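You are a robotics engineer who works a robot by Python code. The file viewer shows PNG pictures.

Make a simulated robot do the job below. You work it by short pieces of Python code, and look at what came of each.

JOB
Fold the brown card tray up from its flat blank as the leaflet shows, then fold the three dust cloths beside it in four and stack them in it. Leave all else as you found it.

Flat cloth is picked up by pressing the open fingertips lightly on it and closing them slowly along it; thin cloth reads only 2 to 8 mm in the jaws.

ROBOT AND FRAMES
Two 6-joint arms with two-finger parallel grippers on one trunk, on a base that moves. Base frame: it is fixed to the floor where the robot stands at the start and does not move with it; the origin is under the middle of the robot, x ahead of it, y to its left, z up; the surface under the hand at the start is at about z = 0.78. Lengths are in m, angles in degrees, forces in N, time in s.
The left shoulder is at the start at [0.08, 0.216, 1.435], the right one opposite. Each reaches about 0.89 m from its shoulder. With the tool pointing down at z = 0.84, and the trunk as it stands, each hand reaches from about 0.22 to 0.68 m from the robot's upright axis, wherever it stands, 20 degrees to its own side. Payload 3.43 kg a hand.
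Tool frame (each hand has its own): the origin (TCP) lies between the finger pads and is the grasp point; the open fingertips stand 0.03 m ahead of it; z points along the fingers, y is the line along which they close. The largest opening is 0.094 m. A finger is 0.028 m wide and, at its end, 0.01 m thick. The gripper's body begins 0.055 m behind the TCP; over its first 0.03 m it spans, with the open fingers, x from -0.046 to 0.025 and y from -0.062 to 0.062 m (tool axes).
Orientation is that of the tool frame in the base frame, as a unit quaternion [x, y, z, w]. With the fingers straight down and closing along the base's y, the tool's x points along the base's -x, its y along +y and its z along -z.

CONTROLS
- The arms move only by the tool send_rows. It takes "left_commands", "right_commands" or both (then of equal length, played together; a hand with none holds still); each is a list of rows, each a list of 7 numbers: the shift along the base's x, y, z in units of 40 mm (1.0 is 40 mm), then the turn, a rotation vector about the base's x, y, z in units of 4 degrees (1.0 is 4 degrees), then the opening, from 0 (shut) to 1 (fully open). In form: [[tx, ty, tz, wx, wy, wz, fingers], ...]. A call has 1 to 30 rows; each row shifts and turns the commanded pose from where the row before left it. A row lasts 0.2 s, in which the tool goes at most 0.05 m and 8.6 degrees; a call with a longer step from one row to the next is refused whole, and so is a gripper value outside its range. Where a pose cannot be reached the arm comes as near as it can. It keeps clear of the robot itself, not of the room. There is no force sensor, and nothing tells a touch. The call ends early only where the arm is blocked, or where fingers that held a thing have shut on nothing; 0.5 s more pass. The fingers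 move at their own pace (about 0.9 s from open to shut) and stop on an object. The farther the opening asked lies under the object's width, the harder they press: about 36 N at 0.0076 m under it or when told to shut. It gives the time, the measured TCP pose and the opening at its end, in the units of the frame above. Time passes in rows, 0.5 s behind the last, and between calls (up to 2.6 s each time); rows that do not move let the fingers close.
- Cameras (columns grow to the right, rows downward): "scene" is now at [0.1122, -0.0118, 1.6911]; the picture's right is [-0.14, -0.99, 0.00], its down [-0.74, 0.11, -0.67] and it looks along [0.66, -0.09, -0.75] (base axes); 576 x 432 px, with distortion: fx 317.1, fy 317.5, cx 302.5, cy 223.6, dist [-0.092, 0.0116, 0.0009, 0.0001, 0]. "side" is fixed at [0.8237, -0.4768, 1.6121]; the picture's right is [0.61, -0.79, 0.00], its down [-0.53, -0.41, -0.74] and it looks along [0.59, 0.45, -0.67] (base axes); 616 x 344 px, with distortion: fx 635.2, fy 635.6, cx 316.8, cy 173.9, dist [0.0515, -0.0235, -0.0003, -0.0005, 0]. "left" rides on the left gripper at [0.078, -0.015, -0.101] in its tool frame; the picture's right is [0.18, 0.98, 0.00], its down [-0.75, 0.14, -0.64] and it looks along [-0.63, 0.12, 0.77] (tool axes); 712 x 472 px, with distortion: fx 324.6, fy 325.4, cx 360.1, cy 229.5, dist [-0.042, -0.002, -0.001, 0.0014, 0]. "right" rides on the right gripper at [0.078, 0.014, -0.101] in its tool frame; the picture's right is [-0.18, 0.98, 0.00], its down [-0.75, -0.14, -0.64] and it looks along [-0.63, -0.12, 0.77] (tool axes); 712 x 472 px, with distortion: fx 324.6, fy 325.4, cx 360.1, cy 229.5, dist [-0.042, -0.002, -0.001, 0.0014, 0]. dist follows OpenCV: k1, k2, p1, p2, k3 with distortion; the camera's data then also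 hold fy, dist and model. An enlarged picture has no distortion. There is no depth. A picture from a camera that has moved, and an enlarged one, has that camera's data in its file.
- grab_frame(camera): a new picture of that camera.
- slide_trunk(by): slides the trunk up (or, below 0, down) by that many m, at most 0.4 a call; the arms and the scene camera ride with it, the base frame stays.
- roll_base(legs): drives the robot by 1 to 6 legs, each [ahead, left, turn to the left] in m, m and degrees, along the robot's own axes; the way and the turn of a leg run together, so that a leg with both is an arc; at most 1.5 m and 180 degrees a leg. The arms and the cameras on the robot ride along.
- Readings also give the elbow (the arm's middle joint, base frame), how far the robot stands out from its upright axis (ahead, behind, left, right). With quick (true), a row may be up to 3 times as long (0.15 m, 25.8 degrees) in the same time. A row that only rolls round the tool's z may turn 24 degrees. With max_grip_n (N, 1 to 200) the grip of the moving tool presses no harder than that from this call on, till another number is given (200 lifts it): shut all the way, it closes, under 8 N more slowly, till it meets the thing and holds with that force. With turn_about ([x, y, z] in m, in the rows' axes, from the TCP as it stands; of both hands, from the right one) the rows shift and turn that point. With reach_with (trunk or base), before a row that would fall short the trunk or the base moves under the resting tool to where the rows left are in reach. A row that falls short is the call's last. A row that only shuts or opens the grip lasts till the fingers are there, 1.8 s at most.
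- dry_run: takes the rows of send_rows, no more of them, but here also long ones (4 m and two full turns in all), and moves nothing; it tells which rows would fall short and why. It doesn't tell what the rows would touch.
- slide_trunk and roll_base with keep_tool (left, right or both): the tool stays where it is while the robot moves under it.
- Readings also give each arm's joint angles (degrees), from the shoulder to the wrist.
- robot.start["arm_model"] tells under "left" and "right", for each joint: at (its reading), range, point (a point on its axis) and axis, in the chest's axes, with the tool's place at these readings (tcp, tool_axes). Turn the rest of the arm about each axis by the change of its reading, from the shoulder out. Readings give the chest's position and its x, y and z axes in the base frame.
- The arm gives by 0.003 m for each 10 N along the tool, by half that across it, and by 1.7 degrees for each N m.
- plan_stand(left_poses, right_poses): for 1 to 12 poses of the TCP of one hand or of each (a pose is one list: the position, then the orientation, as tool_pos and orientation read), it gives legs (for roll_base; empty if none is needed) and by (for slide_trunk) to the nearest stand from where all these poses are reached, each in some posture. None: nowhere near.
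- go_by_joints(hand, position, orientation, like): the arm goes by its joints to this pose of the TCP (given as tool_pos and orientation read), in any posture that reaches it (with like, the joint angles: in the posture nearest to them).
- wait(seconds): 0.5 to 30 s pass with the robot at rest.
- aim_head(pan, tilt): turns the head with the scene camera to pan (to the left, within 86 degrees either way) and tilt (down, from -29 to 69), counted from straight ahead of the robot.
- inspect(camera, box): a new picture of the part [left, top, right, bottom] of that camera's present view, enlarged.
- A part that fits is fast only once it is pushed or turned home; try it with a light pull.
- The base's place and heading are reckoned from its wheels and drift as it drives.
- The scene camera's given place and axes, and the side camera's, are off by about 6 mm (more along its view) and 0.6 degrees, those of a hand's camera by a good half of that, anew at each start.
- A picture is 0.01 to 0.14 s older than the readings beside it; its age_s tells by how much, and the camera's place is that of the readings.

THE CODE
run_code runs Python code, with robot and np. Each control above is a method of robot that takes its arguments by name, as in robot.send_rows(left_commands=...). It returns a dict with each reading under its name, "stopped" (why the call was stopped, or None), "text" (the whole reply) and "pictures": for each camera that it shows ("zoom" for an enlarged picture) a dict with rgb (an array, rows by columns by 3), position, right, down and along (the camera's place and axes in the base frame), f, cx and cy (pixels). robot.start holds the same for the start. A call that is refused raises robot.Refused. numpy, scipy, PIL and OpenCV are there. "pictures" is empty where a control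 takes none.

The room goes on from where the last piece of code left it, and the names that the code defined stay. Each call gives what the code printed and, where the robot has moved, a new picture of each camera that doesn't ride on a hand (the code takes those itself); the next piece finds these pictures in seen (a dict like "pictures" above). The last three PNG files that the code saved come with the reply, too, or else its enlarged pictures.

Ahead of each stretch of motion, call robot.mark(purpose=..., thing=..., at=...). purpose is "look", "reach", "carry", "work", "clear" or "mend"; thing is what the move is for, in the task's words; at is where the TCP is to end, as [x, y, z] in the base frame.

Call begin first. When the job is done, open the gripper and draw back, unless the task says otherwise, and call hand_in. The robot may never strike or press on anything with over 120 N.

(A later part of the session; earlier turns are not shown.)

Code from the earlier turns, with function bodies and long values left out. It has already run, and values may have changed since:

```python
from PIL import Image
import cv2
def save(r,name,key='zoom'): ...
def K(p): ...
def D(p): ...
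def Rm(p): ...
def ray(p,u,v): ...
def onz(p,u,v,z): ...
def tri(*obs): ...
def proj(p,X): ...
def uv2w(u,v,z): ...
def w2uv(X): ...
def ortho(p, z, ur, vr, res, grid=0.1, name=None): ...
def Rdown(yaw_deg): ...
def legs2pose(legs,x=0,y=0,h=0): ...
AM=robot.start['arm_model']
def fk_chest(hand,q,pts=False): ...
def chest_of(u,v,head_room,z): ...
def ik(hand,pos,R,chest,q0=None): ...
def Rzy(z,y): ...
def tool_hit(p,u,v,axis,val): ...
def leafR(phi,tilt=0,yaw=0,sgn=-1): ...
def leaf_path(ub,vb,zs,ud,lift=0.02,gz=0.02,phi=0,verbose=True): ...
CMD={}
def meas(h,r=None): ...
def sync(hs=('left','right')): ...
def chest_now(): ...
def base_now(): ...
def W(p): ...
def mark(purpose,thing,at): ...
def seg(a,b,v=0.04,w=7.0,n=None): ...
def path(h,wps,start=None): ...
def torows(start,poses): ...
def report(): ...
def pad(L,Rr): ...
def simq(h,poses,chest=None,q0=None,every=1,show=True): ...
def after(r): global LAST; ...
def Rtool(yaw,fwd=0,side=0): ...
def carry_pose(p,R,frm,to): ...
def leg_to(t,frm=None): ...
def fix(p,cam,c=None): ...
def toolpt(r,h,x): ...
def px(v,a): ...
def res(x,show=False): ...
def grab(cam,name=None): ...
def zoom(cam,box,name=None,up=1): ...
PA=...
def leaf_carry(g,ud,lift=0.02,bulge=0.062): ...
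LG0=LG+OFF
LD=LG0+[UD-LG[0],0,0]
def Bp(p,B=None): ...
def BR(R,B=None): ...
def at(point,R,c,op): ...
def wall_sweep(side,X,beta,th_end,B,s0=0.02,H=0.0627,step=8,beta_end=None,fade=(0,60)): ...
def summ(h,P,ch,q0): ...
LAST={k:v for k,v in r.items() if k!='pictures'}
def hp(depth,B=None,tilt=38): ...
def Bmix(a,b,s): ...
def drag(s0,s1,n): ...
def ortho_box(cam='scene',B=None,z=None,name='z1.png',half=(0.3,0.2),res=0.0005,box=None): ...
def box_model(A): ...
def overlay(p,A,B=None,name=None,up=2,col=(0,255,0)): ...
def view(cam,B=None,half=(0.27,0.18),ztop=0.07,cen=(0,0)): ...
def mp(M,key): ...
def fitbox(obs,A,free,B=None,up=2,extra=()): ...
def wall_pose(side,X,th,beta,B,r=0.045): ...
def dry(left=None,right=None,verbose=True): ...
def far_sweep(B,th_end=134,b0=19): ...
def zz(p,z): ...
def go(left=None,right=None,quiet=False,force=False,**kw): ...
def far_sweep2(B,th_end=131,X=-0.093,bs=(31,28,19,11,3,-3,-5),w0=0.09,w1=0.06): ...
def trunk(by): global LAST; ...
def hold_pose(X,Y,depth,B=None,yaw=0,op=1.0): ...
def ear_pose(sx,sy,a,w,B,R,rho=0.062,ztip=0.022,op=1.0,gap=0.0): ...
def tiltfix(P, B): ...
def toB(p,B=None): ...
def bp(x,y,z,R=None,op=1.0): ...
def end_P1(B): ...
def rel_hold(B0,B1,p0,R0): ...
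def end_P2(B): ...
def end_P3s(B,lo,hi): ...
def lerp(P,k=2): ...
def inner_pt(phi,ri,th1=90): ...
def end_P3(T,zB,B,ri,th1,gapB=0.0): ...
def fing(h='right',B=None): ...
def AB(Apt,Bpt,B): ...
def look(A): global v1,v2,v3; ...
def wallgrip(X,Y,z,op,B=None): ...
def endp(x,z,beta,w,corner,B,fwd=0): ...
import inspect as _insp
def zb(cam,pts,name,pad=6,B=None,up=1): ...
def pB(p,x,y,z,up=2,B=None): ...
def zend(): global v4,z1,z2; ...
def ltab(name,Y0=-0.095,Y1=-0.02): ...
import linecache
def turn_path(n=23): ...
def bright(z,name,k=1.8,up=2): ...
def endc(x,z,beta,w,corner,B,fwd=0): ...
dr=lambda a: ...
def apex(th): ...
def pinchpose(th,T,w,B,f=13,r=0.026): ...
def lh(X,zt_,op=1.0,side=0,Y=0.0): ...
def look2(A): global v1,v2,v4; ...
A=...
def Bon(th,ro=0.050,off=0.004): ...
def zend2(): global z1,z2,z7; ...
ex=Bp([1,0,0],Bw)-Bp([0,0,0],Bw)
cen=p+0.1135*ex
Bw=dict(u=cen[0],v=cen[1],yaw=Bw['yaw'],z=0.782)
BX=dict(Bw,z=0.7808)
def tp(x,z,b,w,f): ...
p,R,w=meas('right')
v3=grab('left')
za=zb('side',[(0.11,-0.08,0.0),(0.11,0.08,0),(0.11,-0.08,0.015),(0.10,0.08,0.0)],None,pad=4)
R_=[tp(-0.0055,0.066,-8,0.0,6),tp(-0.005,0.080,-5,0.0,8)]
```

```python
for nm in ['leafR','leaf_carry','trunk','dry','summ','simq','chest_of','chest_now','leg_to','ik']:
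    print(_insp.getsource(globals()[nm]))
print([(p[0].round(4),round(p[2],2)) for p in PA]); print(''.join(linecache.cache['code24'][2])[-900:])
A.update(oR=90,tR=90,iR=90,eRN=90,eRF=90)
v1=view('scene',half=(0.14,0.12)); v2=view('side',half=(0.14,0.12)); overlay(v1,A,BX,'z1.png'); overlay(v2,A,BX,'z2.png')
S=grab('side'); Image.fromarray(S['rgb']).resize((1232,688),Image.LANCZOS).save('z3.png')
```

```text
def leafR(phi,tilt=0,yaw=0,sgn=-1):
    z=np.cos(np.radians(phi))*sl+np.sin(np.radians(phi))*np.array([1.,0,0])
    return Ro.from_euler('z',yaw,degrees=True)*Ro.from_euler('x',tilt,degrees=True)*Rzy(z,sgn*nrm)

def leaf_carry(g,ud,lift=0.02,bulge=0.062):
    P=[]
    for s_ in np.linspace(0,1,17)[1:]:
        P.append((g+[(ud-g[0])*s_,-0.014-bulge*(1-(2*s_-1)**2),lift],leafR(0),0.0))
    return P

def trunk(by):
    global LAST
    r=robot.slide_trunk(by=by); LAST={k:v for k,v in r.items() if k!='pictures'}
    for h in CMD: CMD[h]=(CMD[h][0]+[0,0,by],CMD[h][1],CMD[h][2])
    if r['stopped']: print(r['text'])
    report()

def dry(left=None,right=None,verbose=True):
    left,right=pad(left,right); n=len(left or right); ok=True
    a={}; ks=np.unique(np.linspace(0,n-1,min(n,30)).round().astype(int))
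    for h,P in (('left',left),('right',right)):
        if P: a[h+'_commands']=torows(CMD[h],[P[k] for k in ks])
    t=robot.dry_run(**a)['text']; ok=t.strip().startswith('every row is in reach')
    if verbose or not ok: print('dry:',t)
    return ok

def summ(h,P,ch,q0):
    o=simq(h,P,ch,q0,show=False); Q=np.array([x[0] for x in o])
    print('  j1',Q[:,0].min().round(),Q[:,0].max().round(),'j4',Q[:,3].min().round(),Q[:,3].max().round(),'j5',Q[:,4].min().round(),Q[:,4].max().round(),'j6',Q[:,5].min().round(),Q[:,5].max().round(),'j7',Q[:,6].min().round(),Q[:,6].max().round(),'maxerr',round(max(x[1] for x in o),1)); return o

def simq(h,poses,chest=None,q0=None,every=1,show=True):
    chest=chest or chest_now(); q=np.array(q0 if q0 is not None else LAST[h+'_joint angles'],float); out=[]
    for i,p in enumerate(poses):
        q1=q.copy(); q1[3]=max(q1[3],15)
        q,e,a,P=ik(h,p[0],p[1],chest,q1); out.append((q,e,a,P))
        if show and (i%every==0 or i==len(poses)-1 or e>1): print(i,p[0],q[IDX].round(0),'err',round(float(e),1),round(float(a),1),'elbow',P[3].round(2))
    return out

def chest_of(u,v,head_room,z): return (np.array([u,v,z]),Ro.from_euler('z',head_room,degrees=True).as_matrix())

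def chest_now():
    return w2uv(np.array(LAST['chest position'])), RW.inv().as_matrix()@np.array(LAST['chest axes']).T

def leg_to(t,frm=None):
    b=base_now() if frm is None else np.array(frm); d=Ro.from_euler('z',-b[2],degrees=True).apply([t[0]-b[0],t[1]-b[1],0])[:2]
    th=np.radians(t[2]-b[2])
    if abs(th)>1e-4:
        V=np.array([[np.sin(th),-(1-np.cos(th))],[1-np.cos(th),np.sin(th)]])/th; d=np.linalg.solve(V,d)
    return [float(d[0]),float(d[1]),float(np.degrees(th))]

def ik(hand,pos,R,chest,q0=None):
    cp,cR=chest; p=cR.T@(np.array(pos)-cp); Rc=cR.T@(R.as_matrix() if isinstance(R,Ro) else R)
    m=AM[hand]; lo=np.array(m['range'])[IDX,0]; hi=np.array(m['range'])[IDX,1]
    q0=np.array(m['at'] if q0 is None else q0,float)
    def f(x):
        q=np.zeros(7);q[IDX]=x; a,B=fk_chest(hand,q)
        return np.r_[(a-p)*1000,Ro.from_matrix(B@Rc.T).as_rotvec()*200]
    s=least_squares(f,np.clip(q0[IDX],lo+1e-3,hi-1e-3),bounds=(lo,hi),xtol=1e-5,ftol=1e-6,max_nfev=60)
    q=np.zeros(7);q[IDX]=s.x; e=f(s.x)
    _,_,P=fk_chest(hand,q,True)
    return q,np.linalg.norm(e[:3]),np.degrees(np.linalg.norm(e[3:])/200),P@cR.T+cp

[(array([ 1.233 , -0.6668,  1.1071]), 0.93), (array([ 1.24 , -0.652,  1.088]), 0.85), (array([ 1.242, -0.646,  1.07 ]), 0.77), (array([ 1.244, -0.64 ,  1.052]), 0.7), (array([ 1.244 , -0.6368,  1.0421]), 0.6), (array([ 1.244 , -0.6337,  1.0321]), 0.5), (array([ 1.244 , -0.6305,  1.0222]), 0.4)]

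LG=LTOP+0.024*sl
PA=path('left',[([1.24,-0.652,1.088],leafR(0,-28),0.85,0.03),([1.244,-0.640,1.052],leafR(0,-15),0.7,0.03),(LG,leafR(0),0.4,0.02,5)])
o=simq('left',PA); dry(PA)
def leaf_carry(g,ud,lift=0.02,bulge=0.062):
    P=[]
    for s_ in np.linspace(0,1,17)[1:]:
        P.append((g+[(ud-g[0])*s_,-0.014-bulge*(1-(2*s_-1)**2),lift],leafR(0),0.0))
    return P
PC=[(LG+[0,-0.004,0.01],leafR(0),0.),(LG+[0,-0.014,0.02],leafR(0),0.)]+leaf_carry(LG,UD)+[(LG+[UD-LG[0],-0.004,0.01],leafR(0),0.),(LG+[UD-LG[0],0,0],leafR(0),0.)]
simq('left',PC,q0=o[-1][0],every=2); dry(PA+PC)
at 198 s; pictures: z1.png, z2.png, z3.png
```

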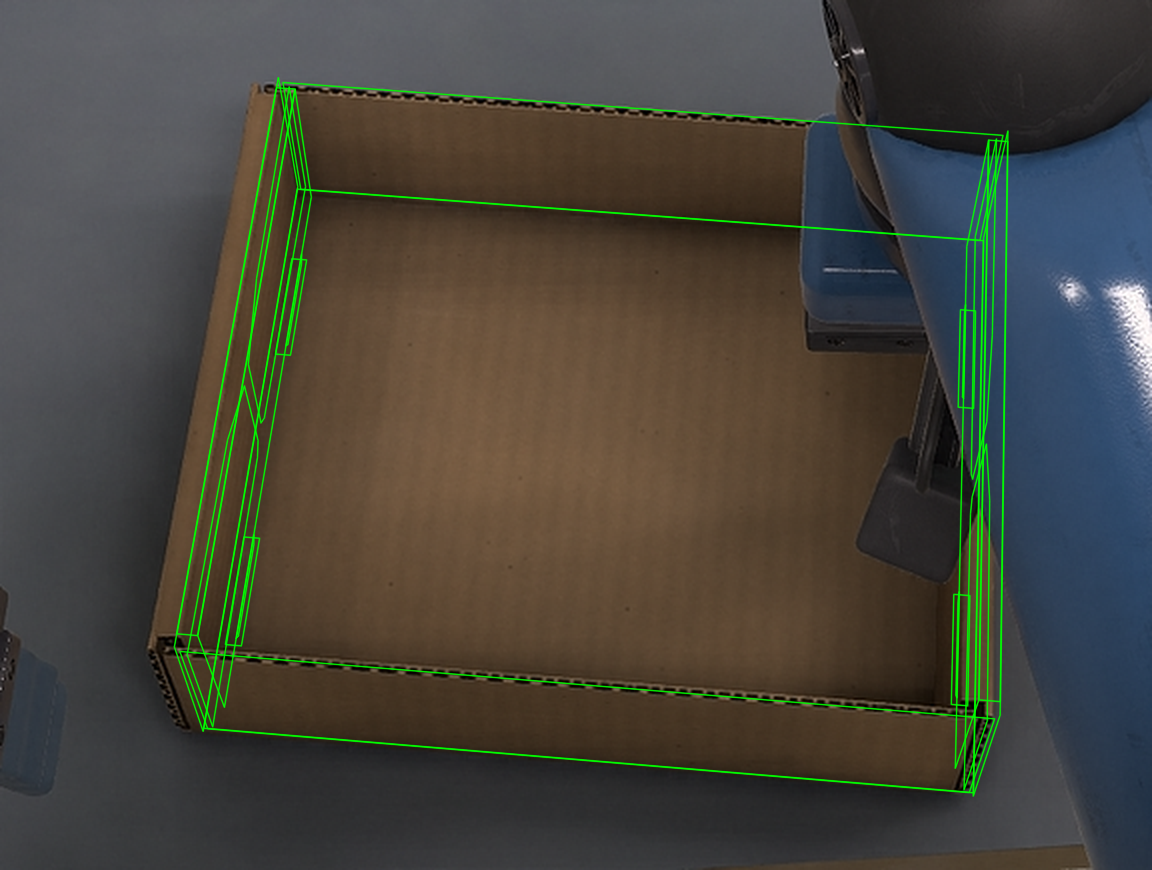

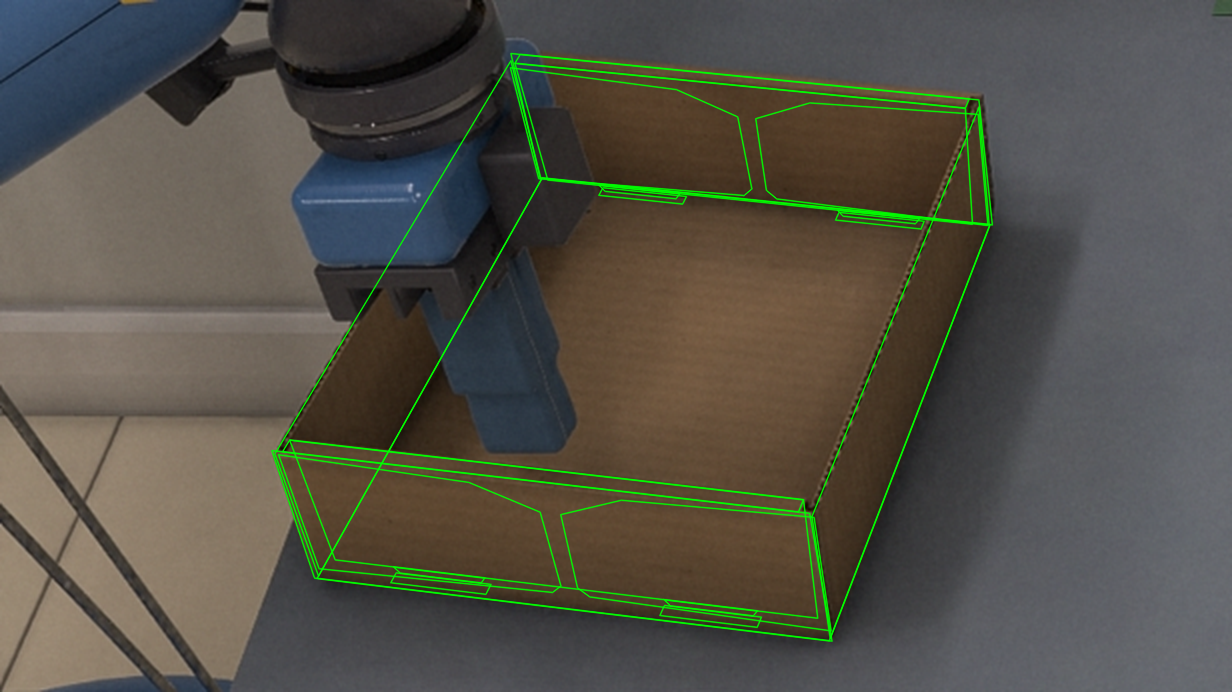

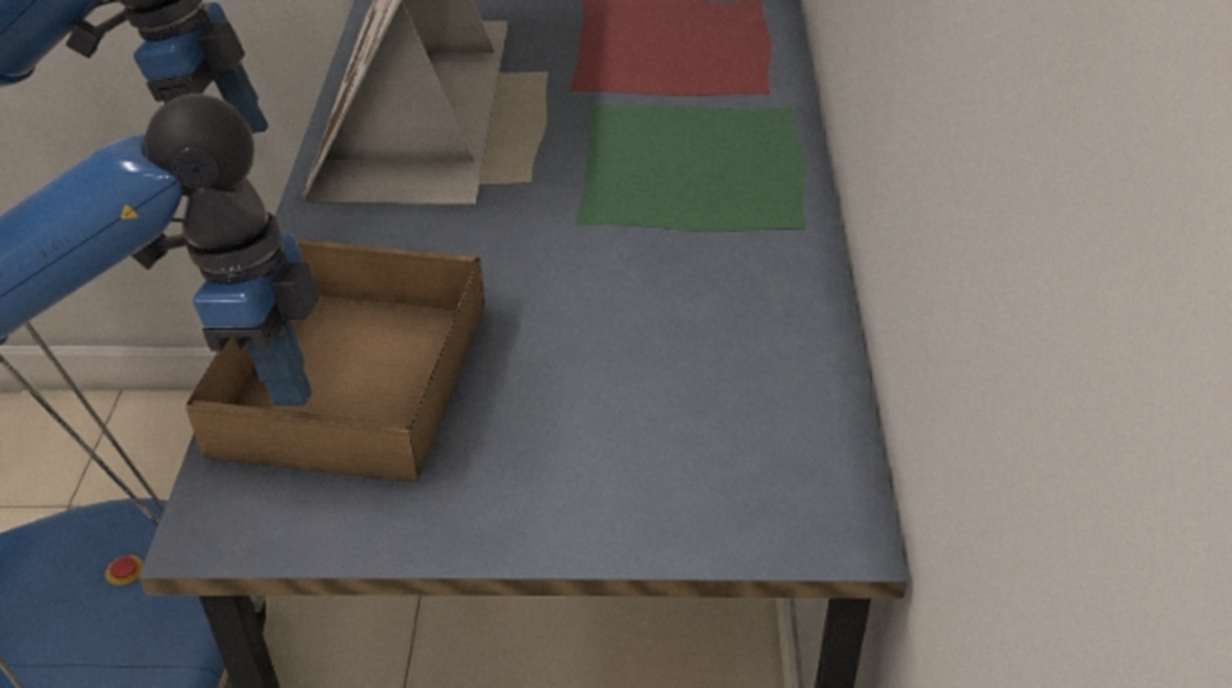

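```python
for f in (12,16,20,24):
    p=at([1.2315,-0.885,0.782+0.028],Rtool(0,f),[0,0,0.03],0); q,e,a,P=ik('right',p[0],p[1],chest_now(),np.array([-17,50,0,30,0,-70,15.])); print(f,q.round(),round(e,1))
q,e,a,P=ik('right',*CMD['right'][:2],chest_now(),LAST['right_joint angles']); print(P.round(3)); print(AM['right']['range'])
def lp(X,z,b,f,op=0.0): return at(Bp([X,0,z],Bw),BR(Rtool(0,f,b),Bw),[0,0,0.03],op)
a0=lp(0.115,0.082,8,8)
PLp=path('left',[(a0[0]+[0.01,0.02,0.012],BR(Rtool(0,10,6),Bw),0.0,0.04,8),(a0[0],a0[1],0.0,0.04,8)])+[lp(0.115,0.071,8,6),lp(0.115,0.063,8,6),lp(0.115,0.0555,8,6)]
summ('left',PLp,chest_now(),None); print(len(PLp))
```

```text
12 [-16.  60.   0.  13.  -4. -54.  17.] 30.4
16 [-16.  59.   0.  12.  -5. -51.  18.] 23.5
20 [-17.  59.   0.  13.  -7. -49.  19.] 16.7
24 [-17.  58.   0.  12.  -9. -46.  21.] 10.0
[[ 1.052 -0.188  1.432]
 [ 1.052 -0.188  1.33 ]
 [ 1.056 -0.202  1.222]
 [ 1.074 -0.269  0.976]
 [ 1.103 -0.372  0.991]
 [ 1.154 -0.555  1.094]
 [ 1.147 -0.564  1.025]]
[[-107.0, 107.0], [-66.0, 124.0], [0.0, 0.0], [2.0, 147.0], [-164.0, 164.0], [-115.0, 115.0], [-172.0, 172.0]]
  j1 -21.0 -14.0 j4 99.0 134.0 j5 -10.0 -2.0 j6 -115.0 -108.0 j7 4.0 10.0 maxerr 0.0
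8
at 198 s; pictures: none, as the robot has not moved
```

```python
BF=dict(u=1.345,v=-0.885,yaw=0.0,z=0.782)
def rg(B,z,op,f=12,Y=0.060,X=-0.1125): return at(Bp([X,Y,z],B),BR(Rtool(0,f),B),[0,0,0.03],op)
for f in (10,12,14):
    p=rg(BF,0.028,0,f); q,e,a,P=ik('right',p[0],p[1],chest_now(),np.array([-17,50,0,30,0,-70,15.])); print(f,q.round(),round(e,1))
PRg=path('right',[(rg(Bw,0.083,0,14,0.03)[0],BR(Rtool(0,13,-2),Bw),0.3,0.04,8),(rg(Bw,0.080,0,15)[0],BR(Rtool(0,15),Bw),0.36,0.04,8)])+[rg(Bw,0.079,0.36,15),rg(Bw,0.055,0.34,13),rg(Bw,0.034,0.28),rg(Bw,0.028,0.22),rg(Bw,0.028,0.0)]
summ('right',PRg,chest_now(),None); print(len(PRg)); print(dry(PLp,PRg,False))
```

```text
10 [-18.  59.   0.  12.  -3. -62.  18.] 1.7
12 [-18.  54.   0.  24.  -4. -66.  18.] 0.0
14 [-18.  50.   0.  32.  -4. -68.  18.] 0.0
  j1 -19.0 -18.0 j4 117.0 125.0 j5 -8.0 -5.0 j6 -109.0 -99.0 j7 22.0 25.0 maxerr 0.0
7
True
at 198 s; pictures: scene, side
```

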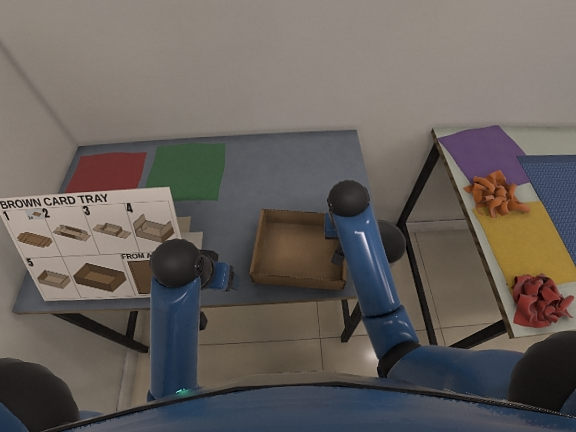

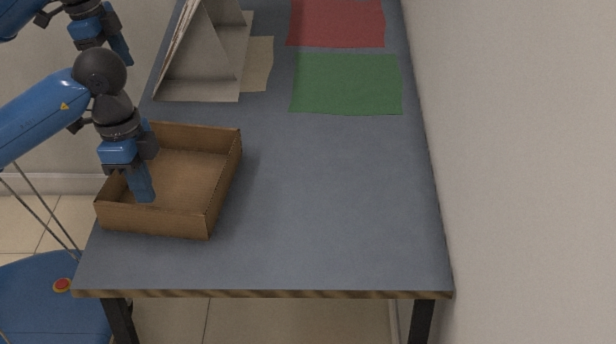

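```python
def rg(B,z,op,f=13,Y=0.059,X=-0.1125): return at(Bp([X,Y,z],B),BR(Rtool(0,f),B),[0,0,0.03],op)
PRg=path('right',[(rg(Bw,0.083,0,14,0.03)[0],BR(Rtool(0,13,-2),Bw),0.3,0.04,8),(rg(Bw,0.080,0,15)[0],BR(Rtool(0,15),Bw),0.36,0.04,8)])+[rg(Bw,0.079,0.36,15),rg(Bw,0.060,0.34,14),rg(Bw,0.042,0.30),rg(Bw,0.030,0.26),rg(Bw,0.028,0.22)]
mark('work','card tray: press the top of the first end wall down',PLp[-1][0])
r=go(PLp,PRg)
p,R,w=meas('left'); print(toB(p+R.apply([0,0,0.03]),Bw))
za=zb('side',[(0.11,-0.08,0.0),(0.11,0.08,0),(0.11,-0.08,0.015),(0.10,0.08,0.0)],None,pad=4); bright(za,'z2.png')
v1=view('scene',half=(0.14,0.12)); overlay(v1,{},dict(BX,z=-5),'z1.png');
```

```text
left [ 1.3482 -0.6134  0.876 ] err mm [-1.3  1.1  9. ] deg 0.3 w 0.0 q [-21.3, 13.7, 0.0, 99.3, -9.8, -109.1, 9.8]
right [ 1.1365 -0.5172  0.8394] err mm [-1.4  2.3  0.2] deg 0.4 w 0.0211 q [-18.5, -7.8, 0.0, 117.6, -5.8, -97.7, 25.0]
t 200.6 chest z 1.3299 stopped None
[0.1137 0.001  0.0645]
at 201 s; pictures: scene, side, z2.png, z1.png
```

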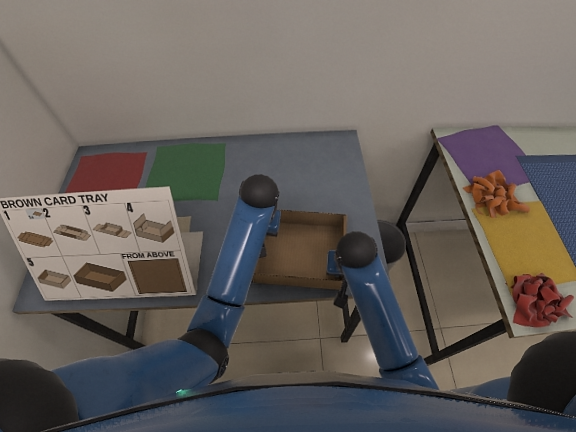

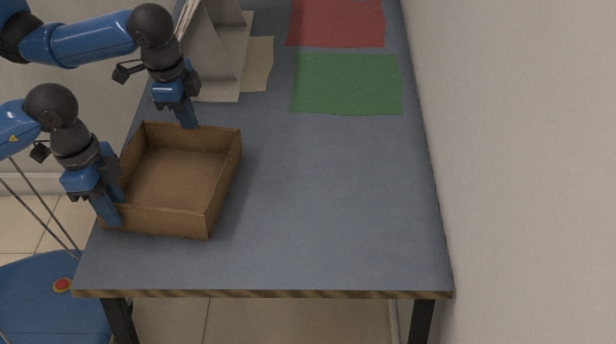

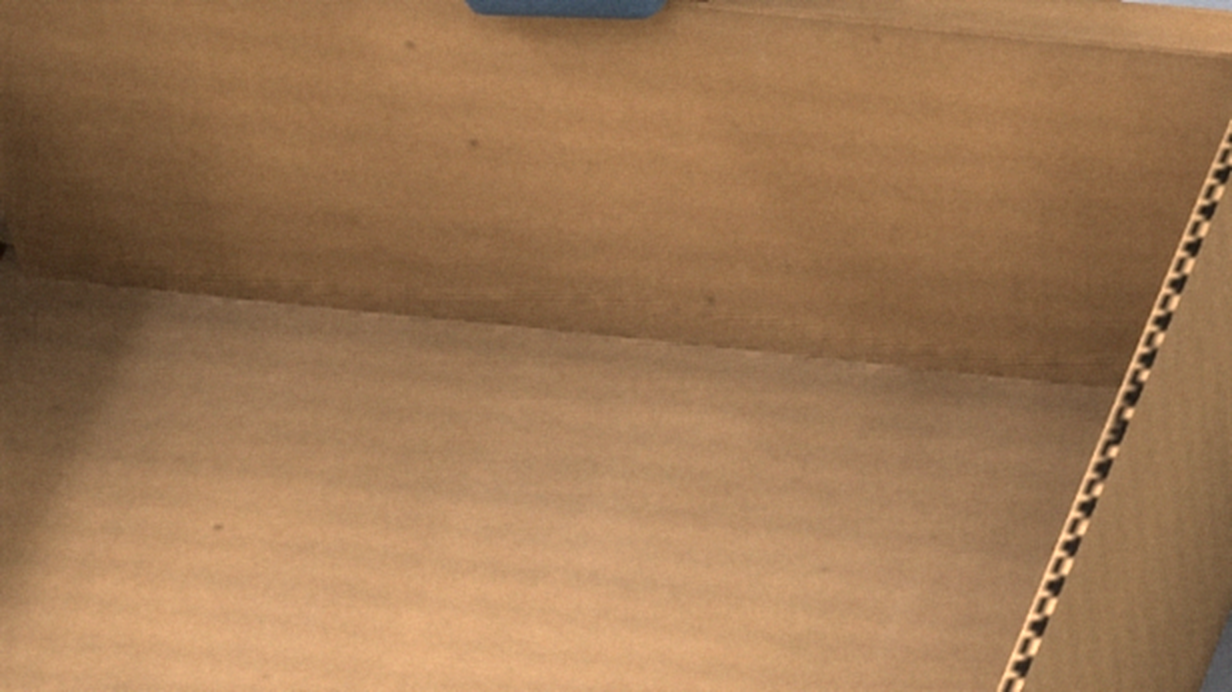

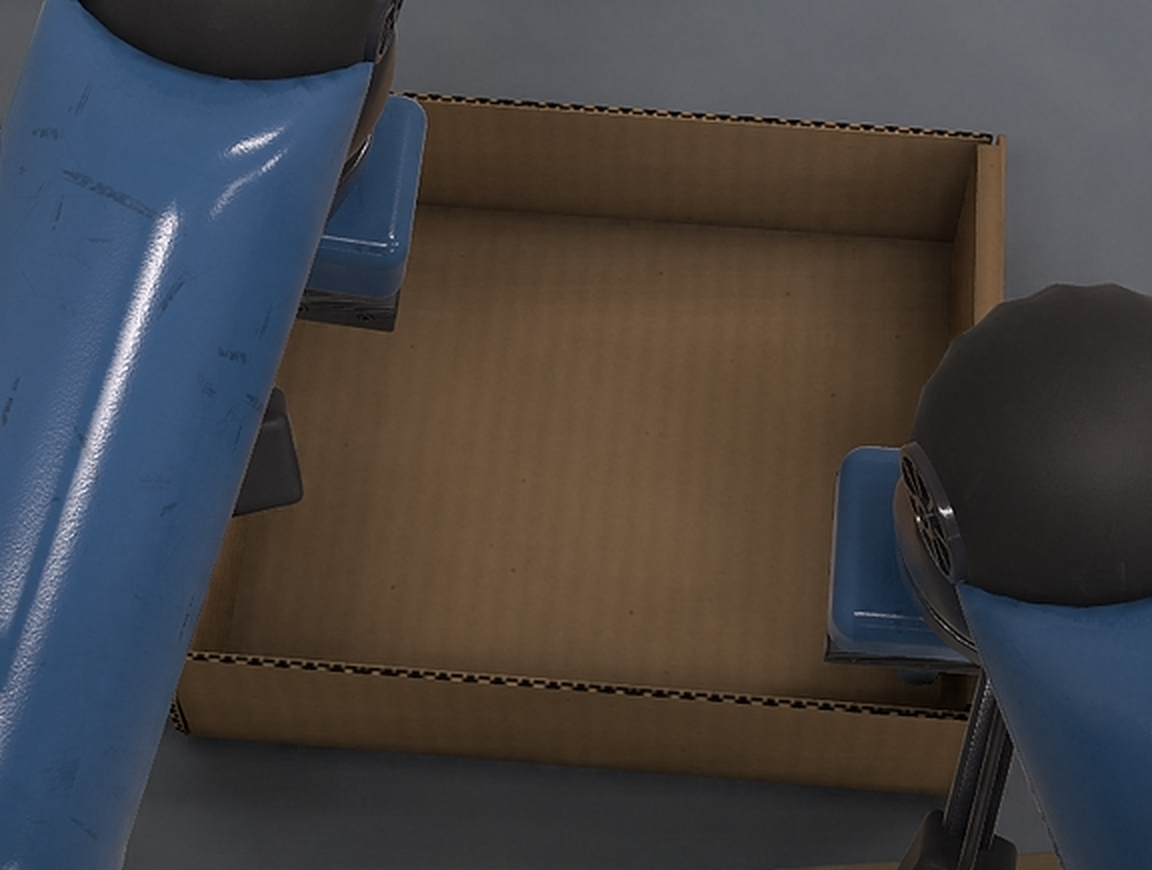

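```python
Lw=(np.array([1.415,-0.51,0.95]),Rtool(-20,14,-2),0.6)
PL=[lp(0.115,0.068,8,6),lp(0.116,0.086,7,9)]+path('left',[(Lw[0],Lw[1],Lw[2],0.035,8)],lp(0.116,0.086,7,9))
PRc=[rg(Bw,0.028,0.0)]*len(PL)
mark('reach','card tray: grip its end wall',PRc[-1][0])
r=go(PL,PRc,max_grip_n=14)
za=zb('side',[(0.11,-0.08,0.0),(0.11,0.08,0),(0.11,-0.08,0.015),(0.10,0.08,0.0)],None,pad=4); bright(za,'z2.png')
assert 0.011<meas('right')[2]<0.016
ss=[0.0,0.03,0.1,0.2,0.32,0.44,0.56,0.68,0.79,0.89,0.96,1.0]
PRm=[rg(Bmix(Bw,BF,s_),0.034,0.0) for s_ in ss]+[rg(BF,0.030,0.0),rg(BF,0.0275,0.0)]
mark('carry','card tray, to the back of the table',PRm[-1][0])
r=go(right=PRm)
Bw=dict(BF); BX=dict(BF,z=0.7808)
v1=view('scene',half=(0.16,0.14)); overlay(v1,A,BX,'z1.png');
```

```text
dry: left hand would fall short: row 6 (row 6: joint 5 at its end (1 is at the shoulder); short by 0.034 m and 3.0 degrees; the last pose is in reach with the trunk moved by 0.05 m; with reach_with the robot looks for a place from which the rows are in reach)
Traceback (most recent call last):
  File "code141", line 5, in <module>
    r=go(PL,PRc,max_grip_n=14)
  File "code45", line 7, in go
    if not force and not dry(left,right,False): raise RuntimeError('dry run failed')
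                                                ^^^^^^^^^^^^^^^^^^^^^^^^^^^^^^^^^^^^
RuntimeError: dry run failed
at 201 s; pictures: scene, side
```

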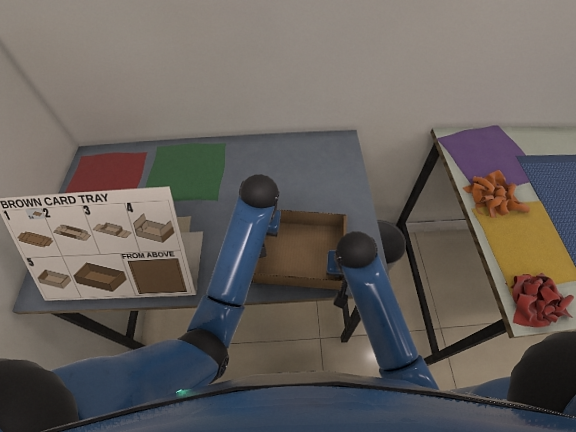

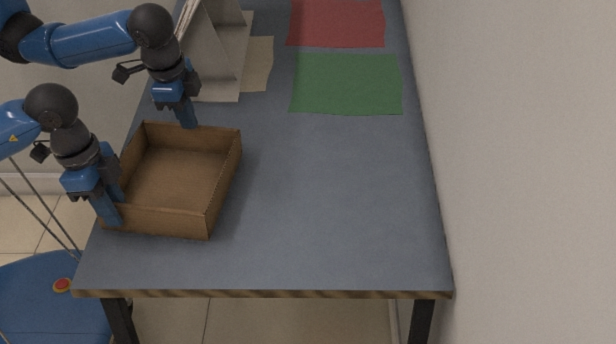

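```python
Lw=(np.array([1.395,-0.625,0.95]),Rtool(-20,20,0),0.5)
PL=[lp(0.115,0.068,8,6),lp(0.116,0.086,7,9)]+path('left',[(Lw[0],Lw[1],Lw[2],0.025,8)],lp(0.116,0.086,7,9))
PRc=[rg(Bw,0.028,0.0)]*len(PL)
mark('reach','card tray: grip its end wall',PRc[-1][0])
r=go(PL,PRc,max_grip_n=14)
za=zb('side',[(0.11,-0.08,0.0),(0.11,0.08,0),(0.11,-0.08,0.015),(0.10,0.08,0.0)],None,pad=4); bright(za,'z2.png')
assert 0.011<meas('right')[2]<0.016
ss=[0.0,0.03,0.1,0.2,0.32,0.44,0.56,0.68,0.79,0.89,0.96,1.0]
PRm=[rg(Bmix(Bw,BF,s_),0.034,0.0) for s_ in ss]+[rg(BF,0.030,0.0),rg(BF,0.0275,0.0)]
mark('carry','card tray, to the back of the table',PRm[-1][0])
r=go(right=PRm)
Bw=dict(BF); BX=dict(BF,z=0.7808)
v1=view('scene',half=(0.16,0.14)); overlay(v1,A,BX,'z1.png');
```

```text
left [ 1.3946 -0.6234  0.9496] err mm [-0.4  1.6 -0.4] deg 0.2 w 0.047 q [-13.1, 9.5, 0.0, 118.0, -4.8, -107.8, -8.5]
right [ 1.1371 -0.5174  0.8389] err mm [-0.8  2.1 -0.3] deg 0.4 w 0.0137 q [-18.6, -8.0, 0.0, 117.8, -5.7, -97.8, 25.2]
t 202.6 chest z 1.3299 stopped None
left [ 1.3943 -0.6235  0.9496] err mm [-0.7  1.5 -0.4] deg 0.2 w 0.047 q [-13.1, 9.5, 0.0, 118.0, -4.8, -107.8, -8.5]
right [ 1.232  -0.8172  0.8393] err mm [-0.5  2.1  0.6] deg 0.3 w 0.0137 q [-17.9, 50.4, 0.0, 30.2, -4.1, -68.1, 18.5]
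t 205.8 chest z 1.3299 stopped None
at 206 s; pictures: scene, side, z2.png, z1.png
```

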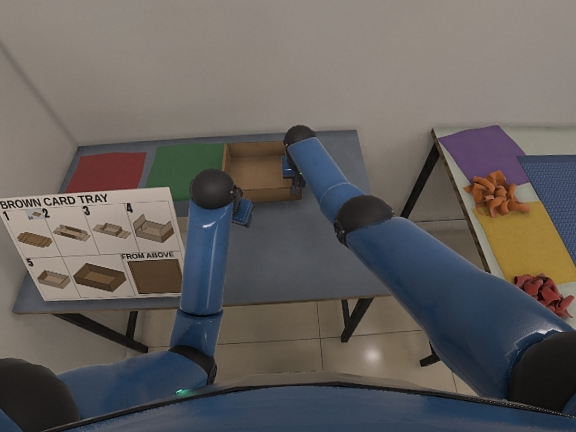

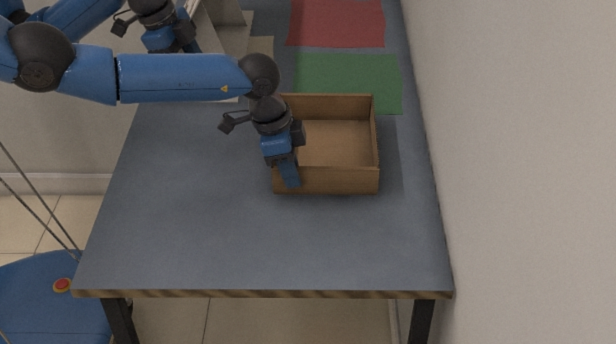

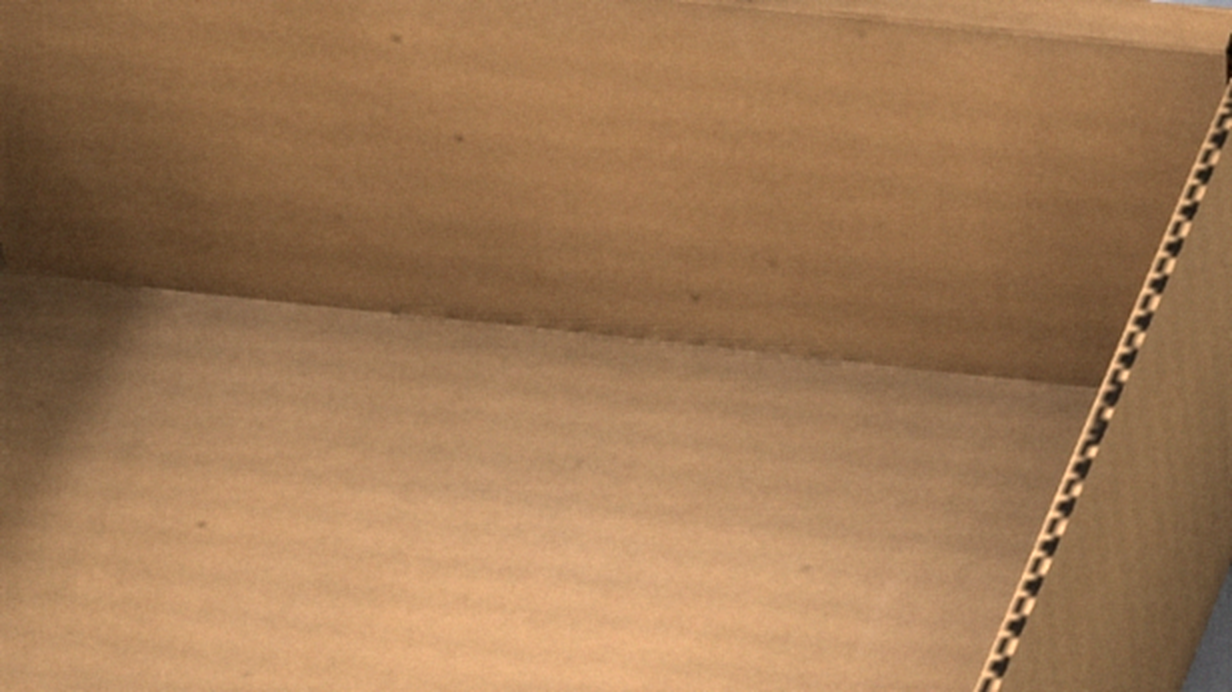

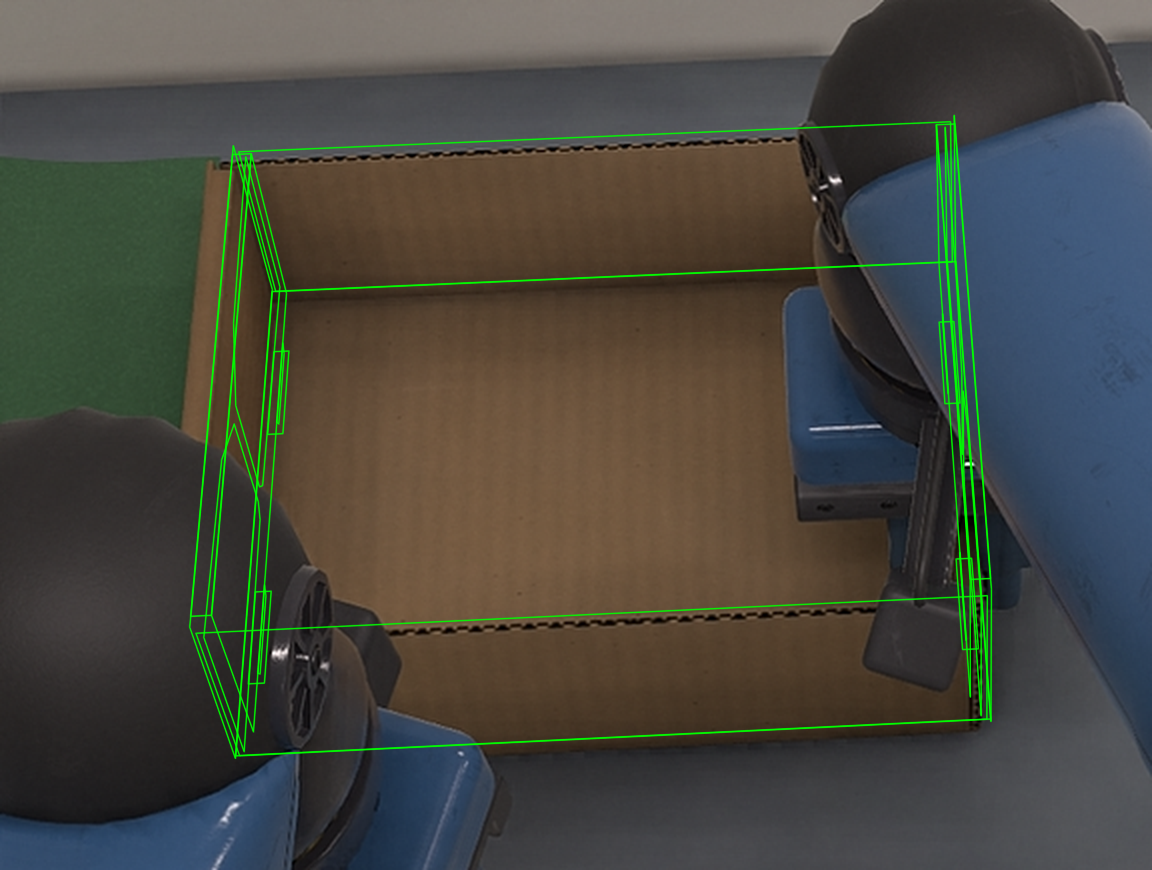

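```python
mark('clear','card tray',rg(BF,0.028+0.178,0.3)[0])
go(right=[rg(BF,0.028,0.3)]*2,quiet=True,max_grip_n=200)
trunk(0.178)
du=LD[0]-LG0[0]
PLa=path('left',[([1.55,-0.665,1.13],Rtool(-60,14,6),0.7,0.045,8),([1.70,-0.668,1.115],leafR(0,-35),0.8,0.045,8),([LD[0]-0.003,-0.6535,1.090],leafR(0,-28),0.8,0.03,8)])
PRp=path('right',[([1.16,-0.76,1.10],Rtool(0,22),0.5,0.04,8),([0.92,-0.63,1.14],Rtool(0,28),0.8,0.04,8)])
summ('left',PLa,chest_now(),None); summ('right',PRp,chest_now(),None); print(len(PLa),len(PRp),dry(PLa,PRp,False))
S=grab('scene'); X=np.array([[1.527,-0.645,1.0435],[1.947,-0.645,1.0435],[1.527,-0.49,0.782],[1.947,-0.49,0.782]]); q=proj(S,uv2w(X[:,0],X[:,1],X[:,2]))
zs=zoom('scene',[0,max(0,q[:,1].min()-15),q[:,0].max()+30,q[:,1].max()+15]); im=np.array(Image.fromarray(zs['rgb']).resize((1152,864),Image.LANCZOS))
for x,y in (proj(zs,uv2w(X[:,0],X[:,1],X[:,2]))+0.5)*2-0.5: cv2.drawMarker(im,(int(x),int(y)),(0,255,0),0,14,1)
Image.fromarray(im).save('z1.png')
```

```text
left [ 1.3949 -0.6241  1.1266] err mm [-0.1  0.9 -1.4] deg 0.1 w 0.047 q [-13.0, 9.5, 0.0, 117.9, -4.7, -107.7, -8.6]
right [ 1.2321 -0.8178  1.0162] err mm [-0.4  1.5 -1. ] deg 0.3 w 0.0289 q [-17.9, 50.5, 0.0, 29.9, -4.2, -67.8, 18.5]
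t 209.6 chest z 1.5076 stopped None
  j1 -9.0 29.0 j4 79.0 117.0 j5 -5.0 2.0 j6 -113.0 -109.0 j7 -119.0 -19.0 maxerr 0.0
  j1 -17.0 20.0 j4 51.0 118.0 j5 -5.0 10.0 j6 -101.0 -78.0 j7 -17.0 16.0 maxerr 0.0
12 11 True
at 210 s; pictures: scene, side, z1.png
```

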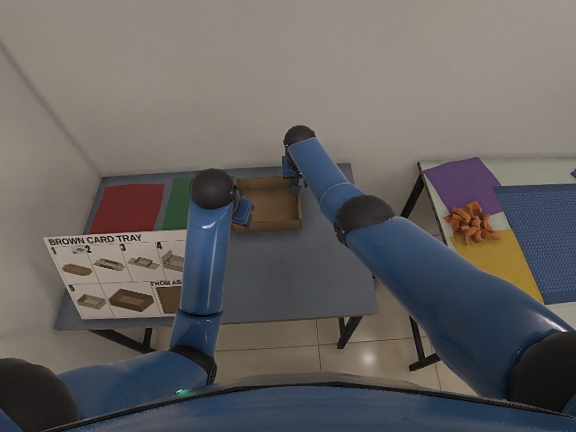

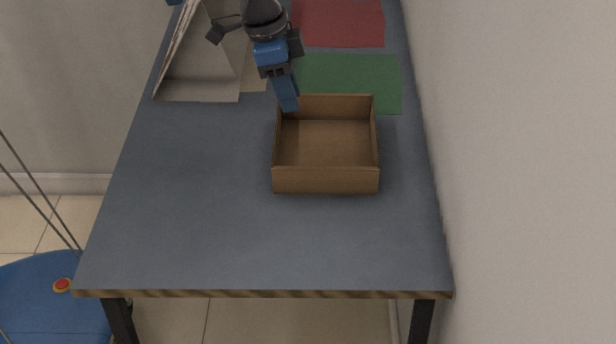

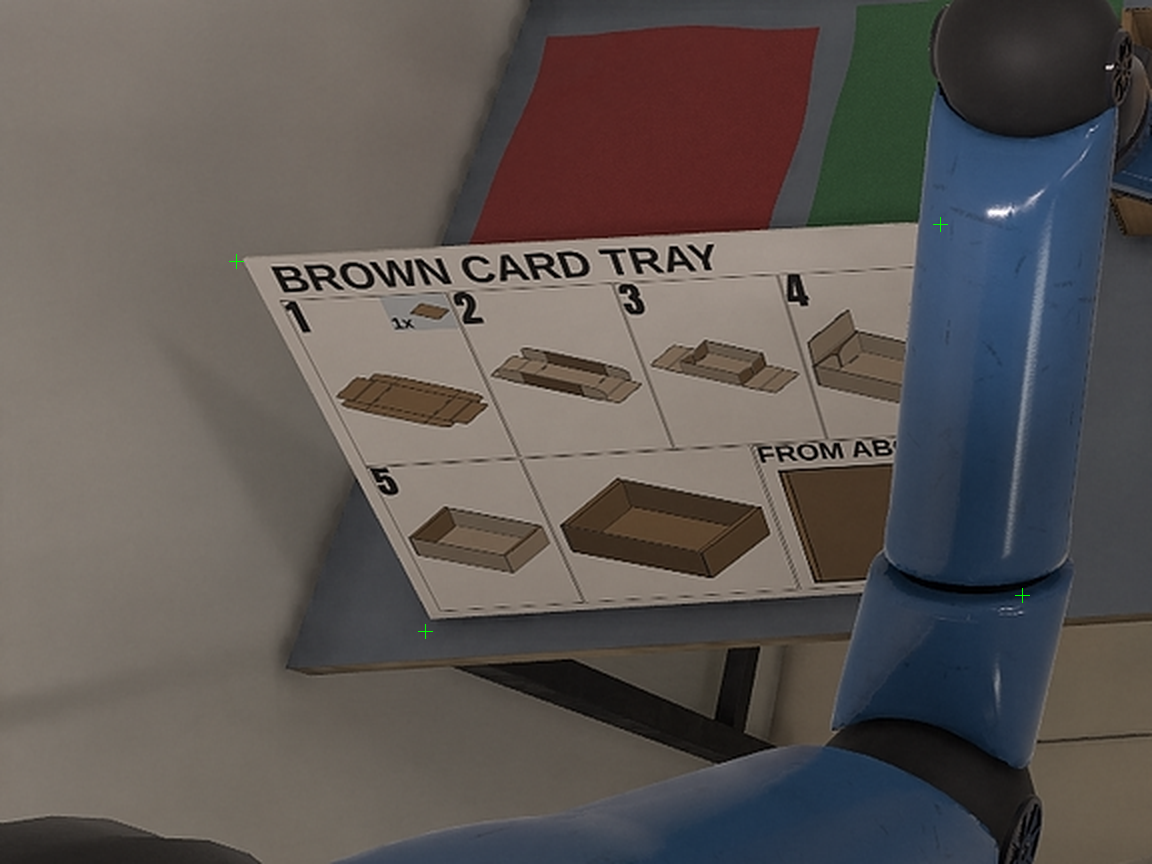

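```python
Lg=LD+[0,0,0.0015]
PLg=path('left',[([Lg[0],-0.6415,1.0535],leafR(0,-15),0.7,0.03),(Lg,leafR(0),0.4,0.02,5)],PLa[-1])
mark('reach','leaflet',Lg)
go(PLa+PLg+[(Lg,leafR(0),0.0)],PRp)
grab('left','z2.png'); S=grab('side'); Image.fromarray(S['rgb']).resize((1232,688),Image.LANCZOS).save('z3.png')
```

```text
left [ 1.7365 -0.6307  1.0229] err mm [-0.1  1.3 -0.8] deg 0.1 w 0.007 q [25.8, 46.2, 0.0, 35.5, -12.9, -108.7, -116.3]
right [ 0.9192 -0.6281  1.1395] err mm [-0.8  1.9 -0.5] deg 0.1 w 0.0755 q [20.4, 9.2, 0.0, 118.5, 9.9, -101.1, -16.8]
t 216.4 chest z 1.5077 stopped None
at 216 s; pictures: scene, side, z2.png, z3.png
```

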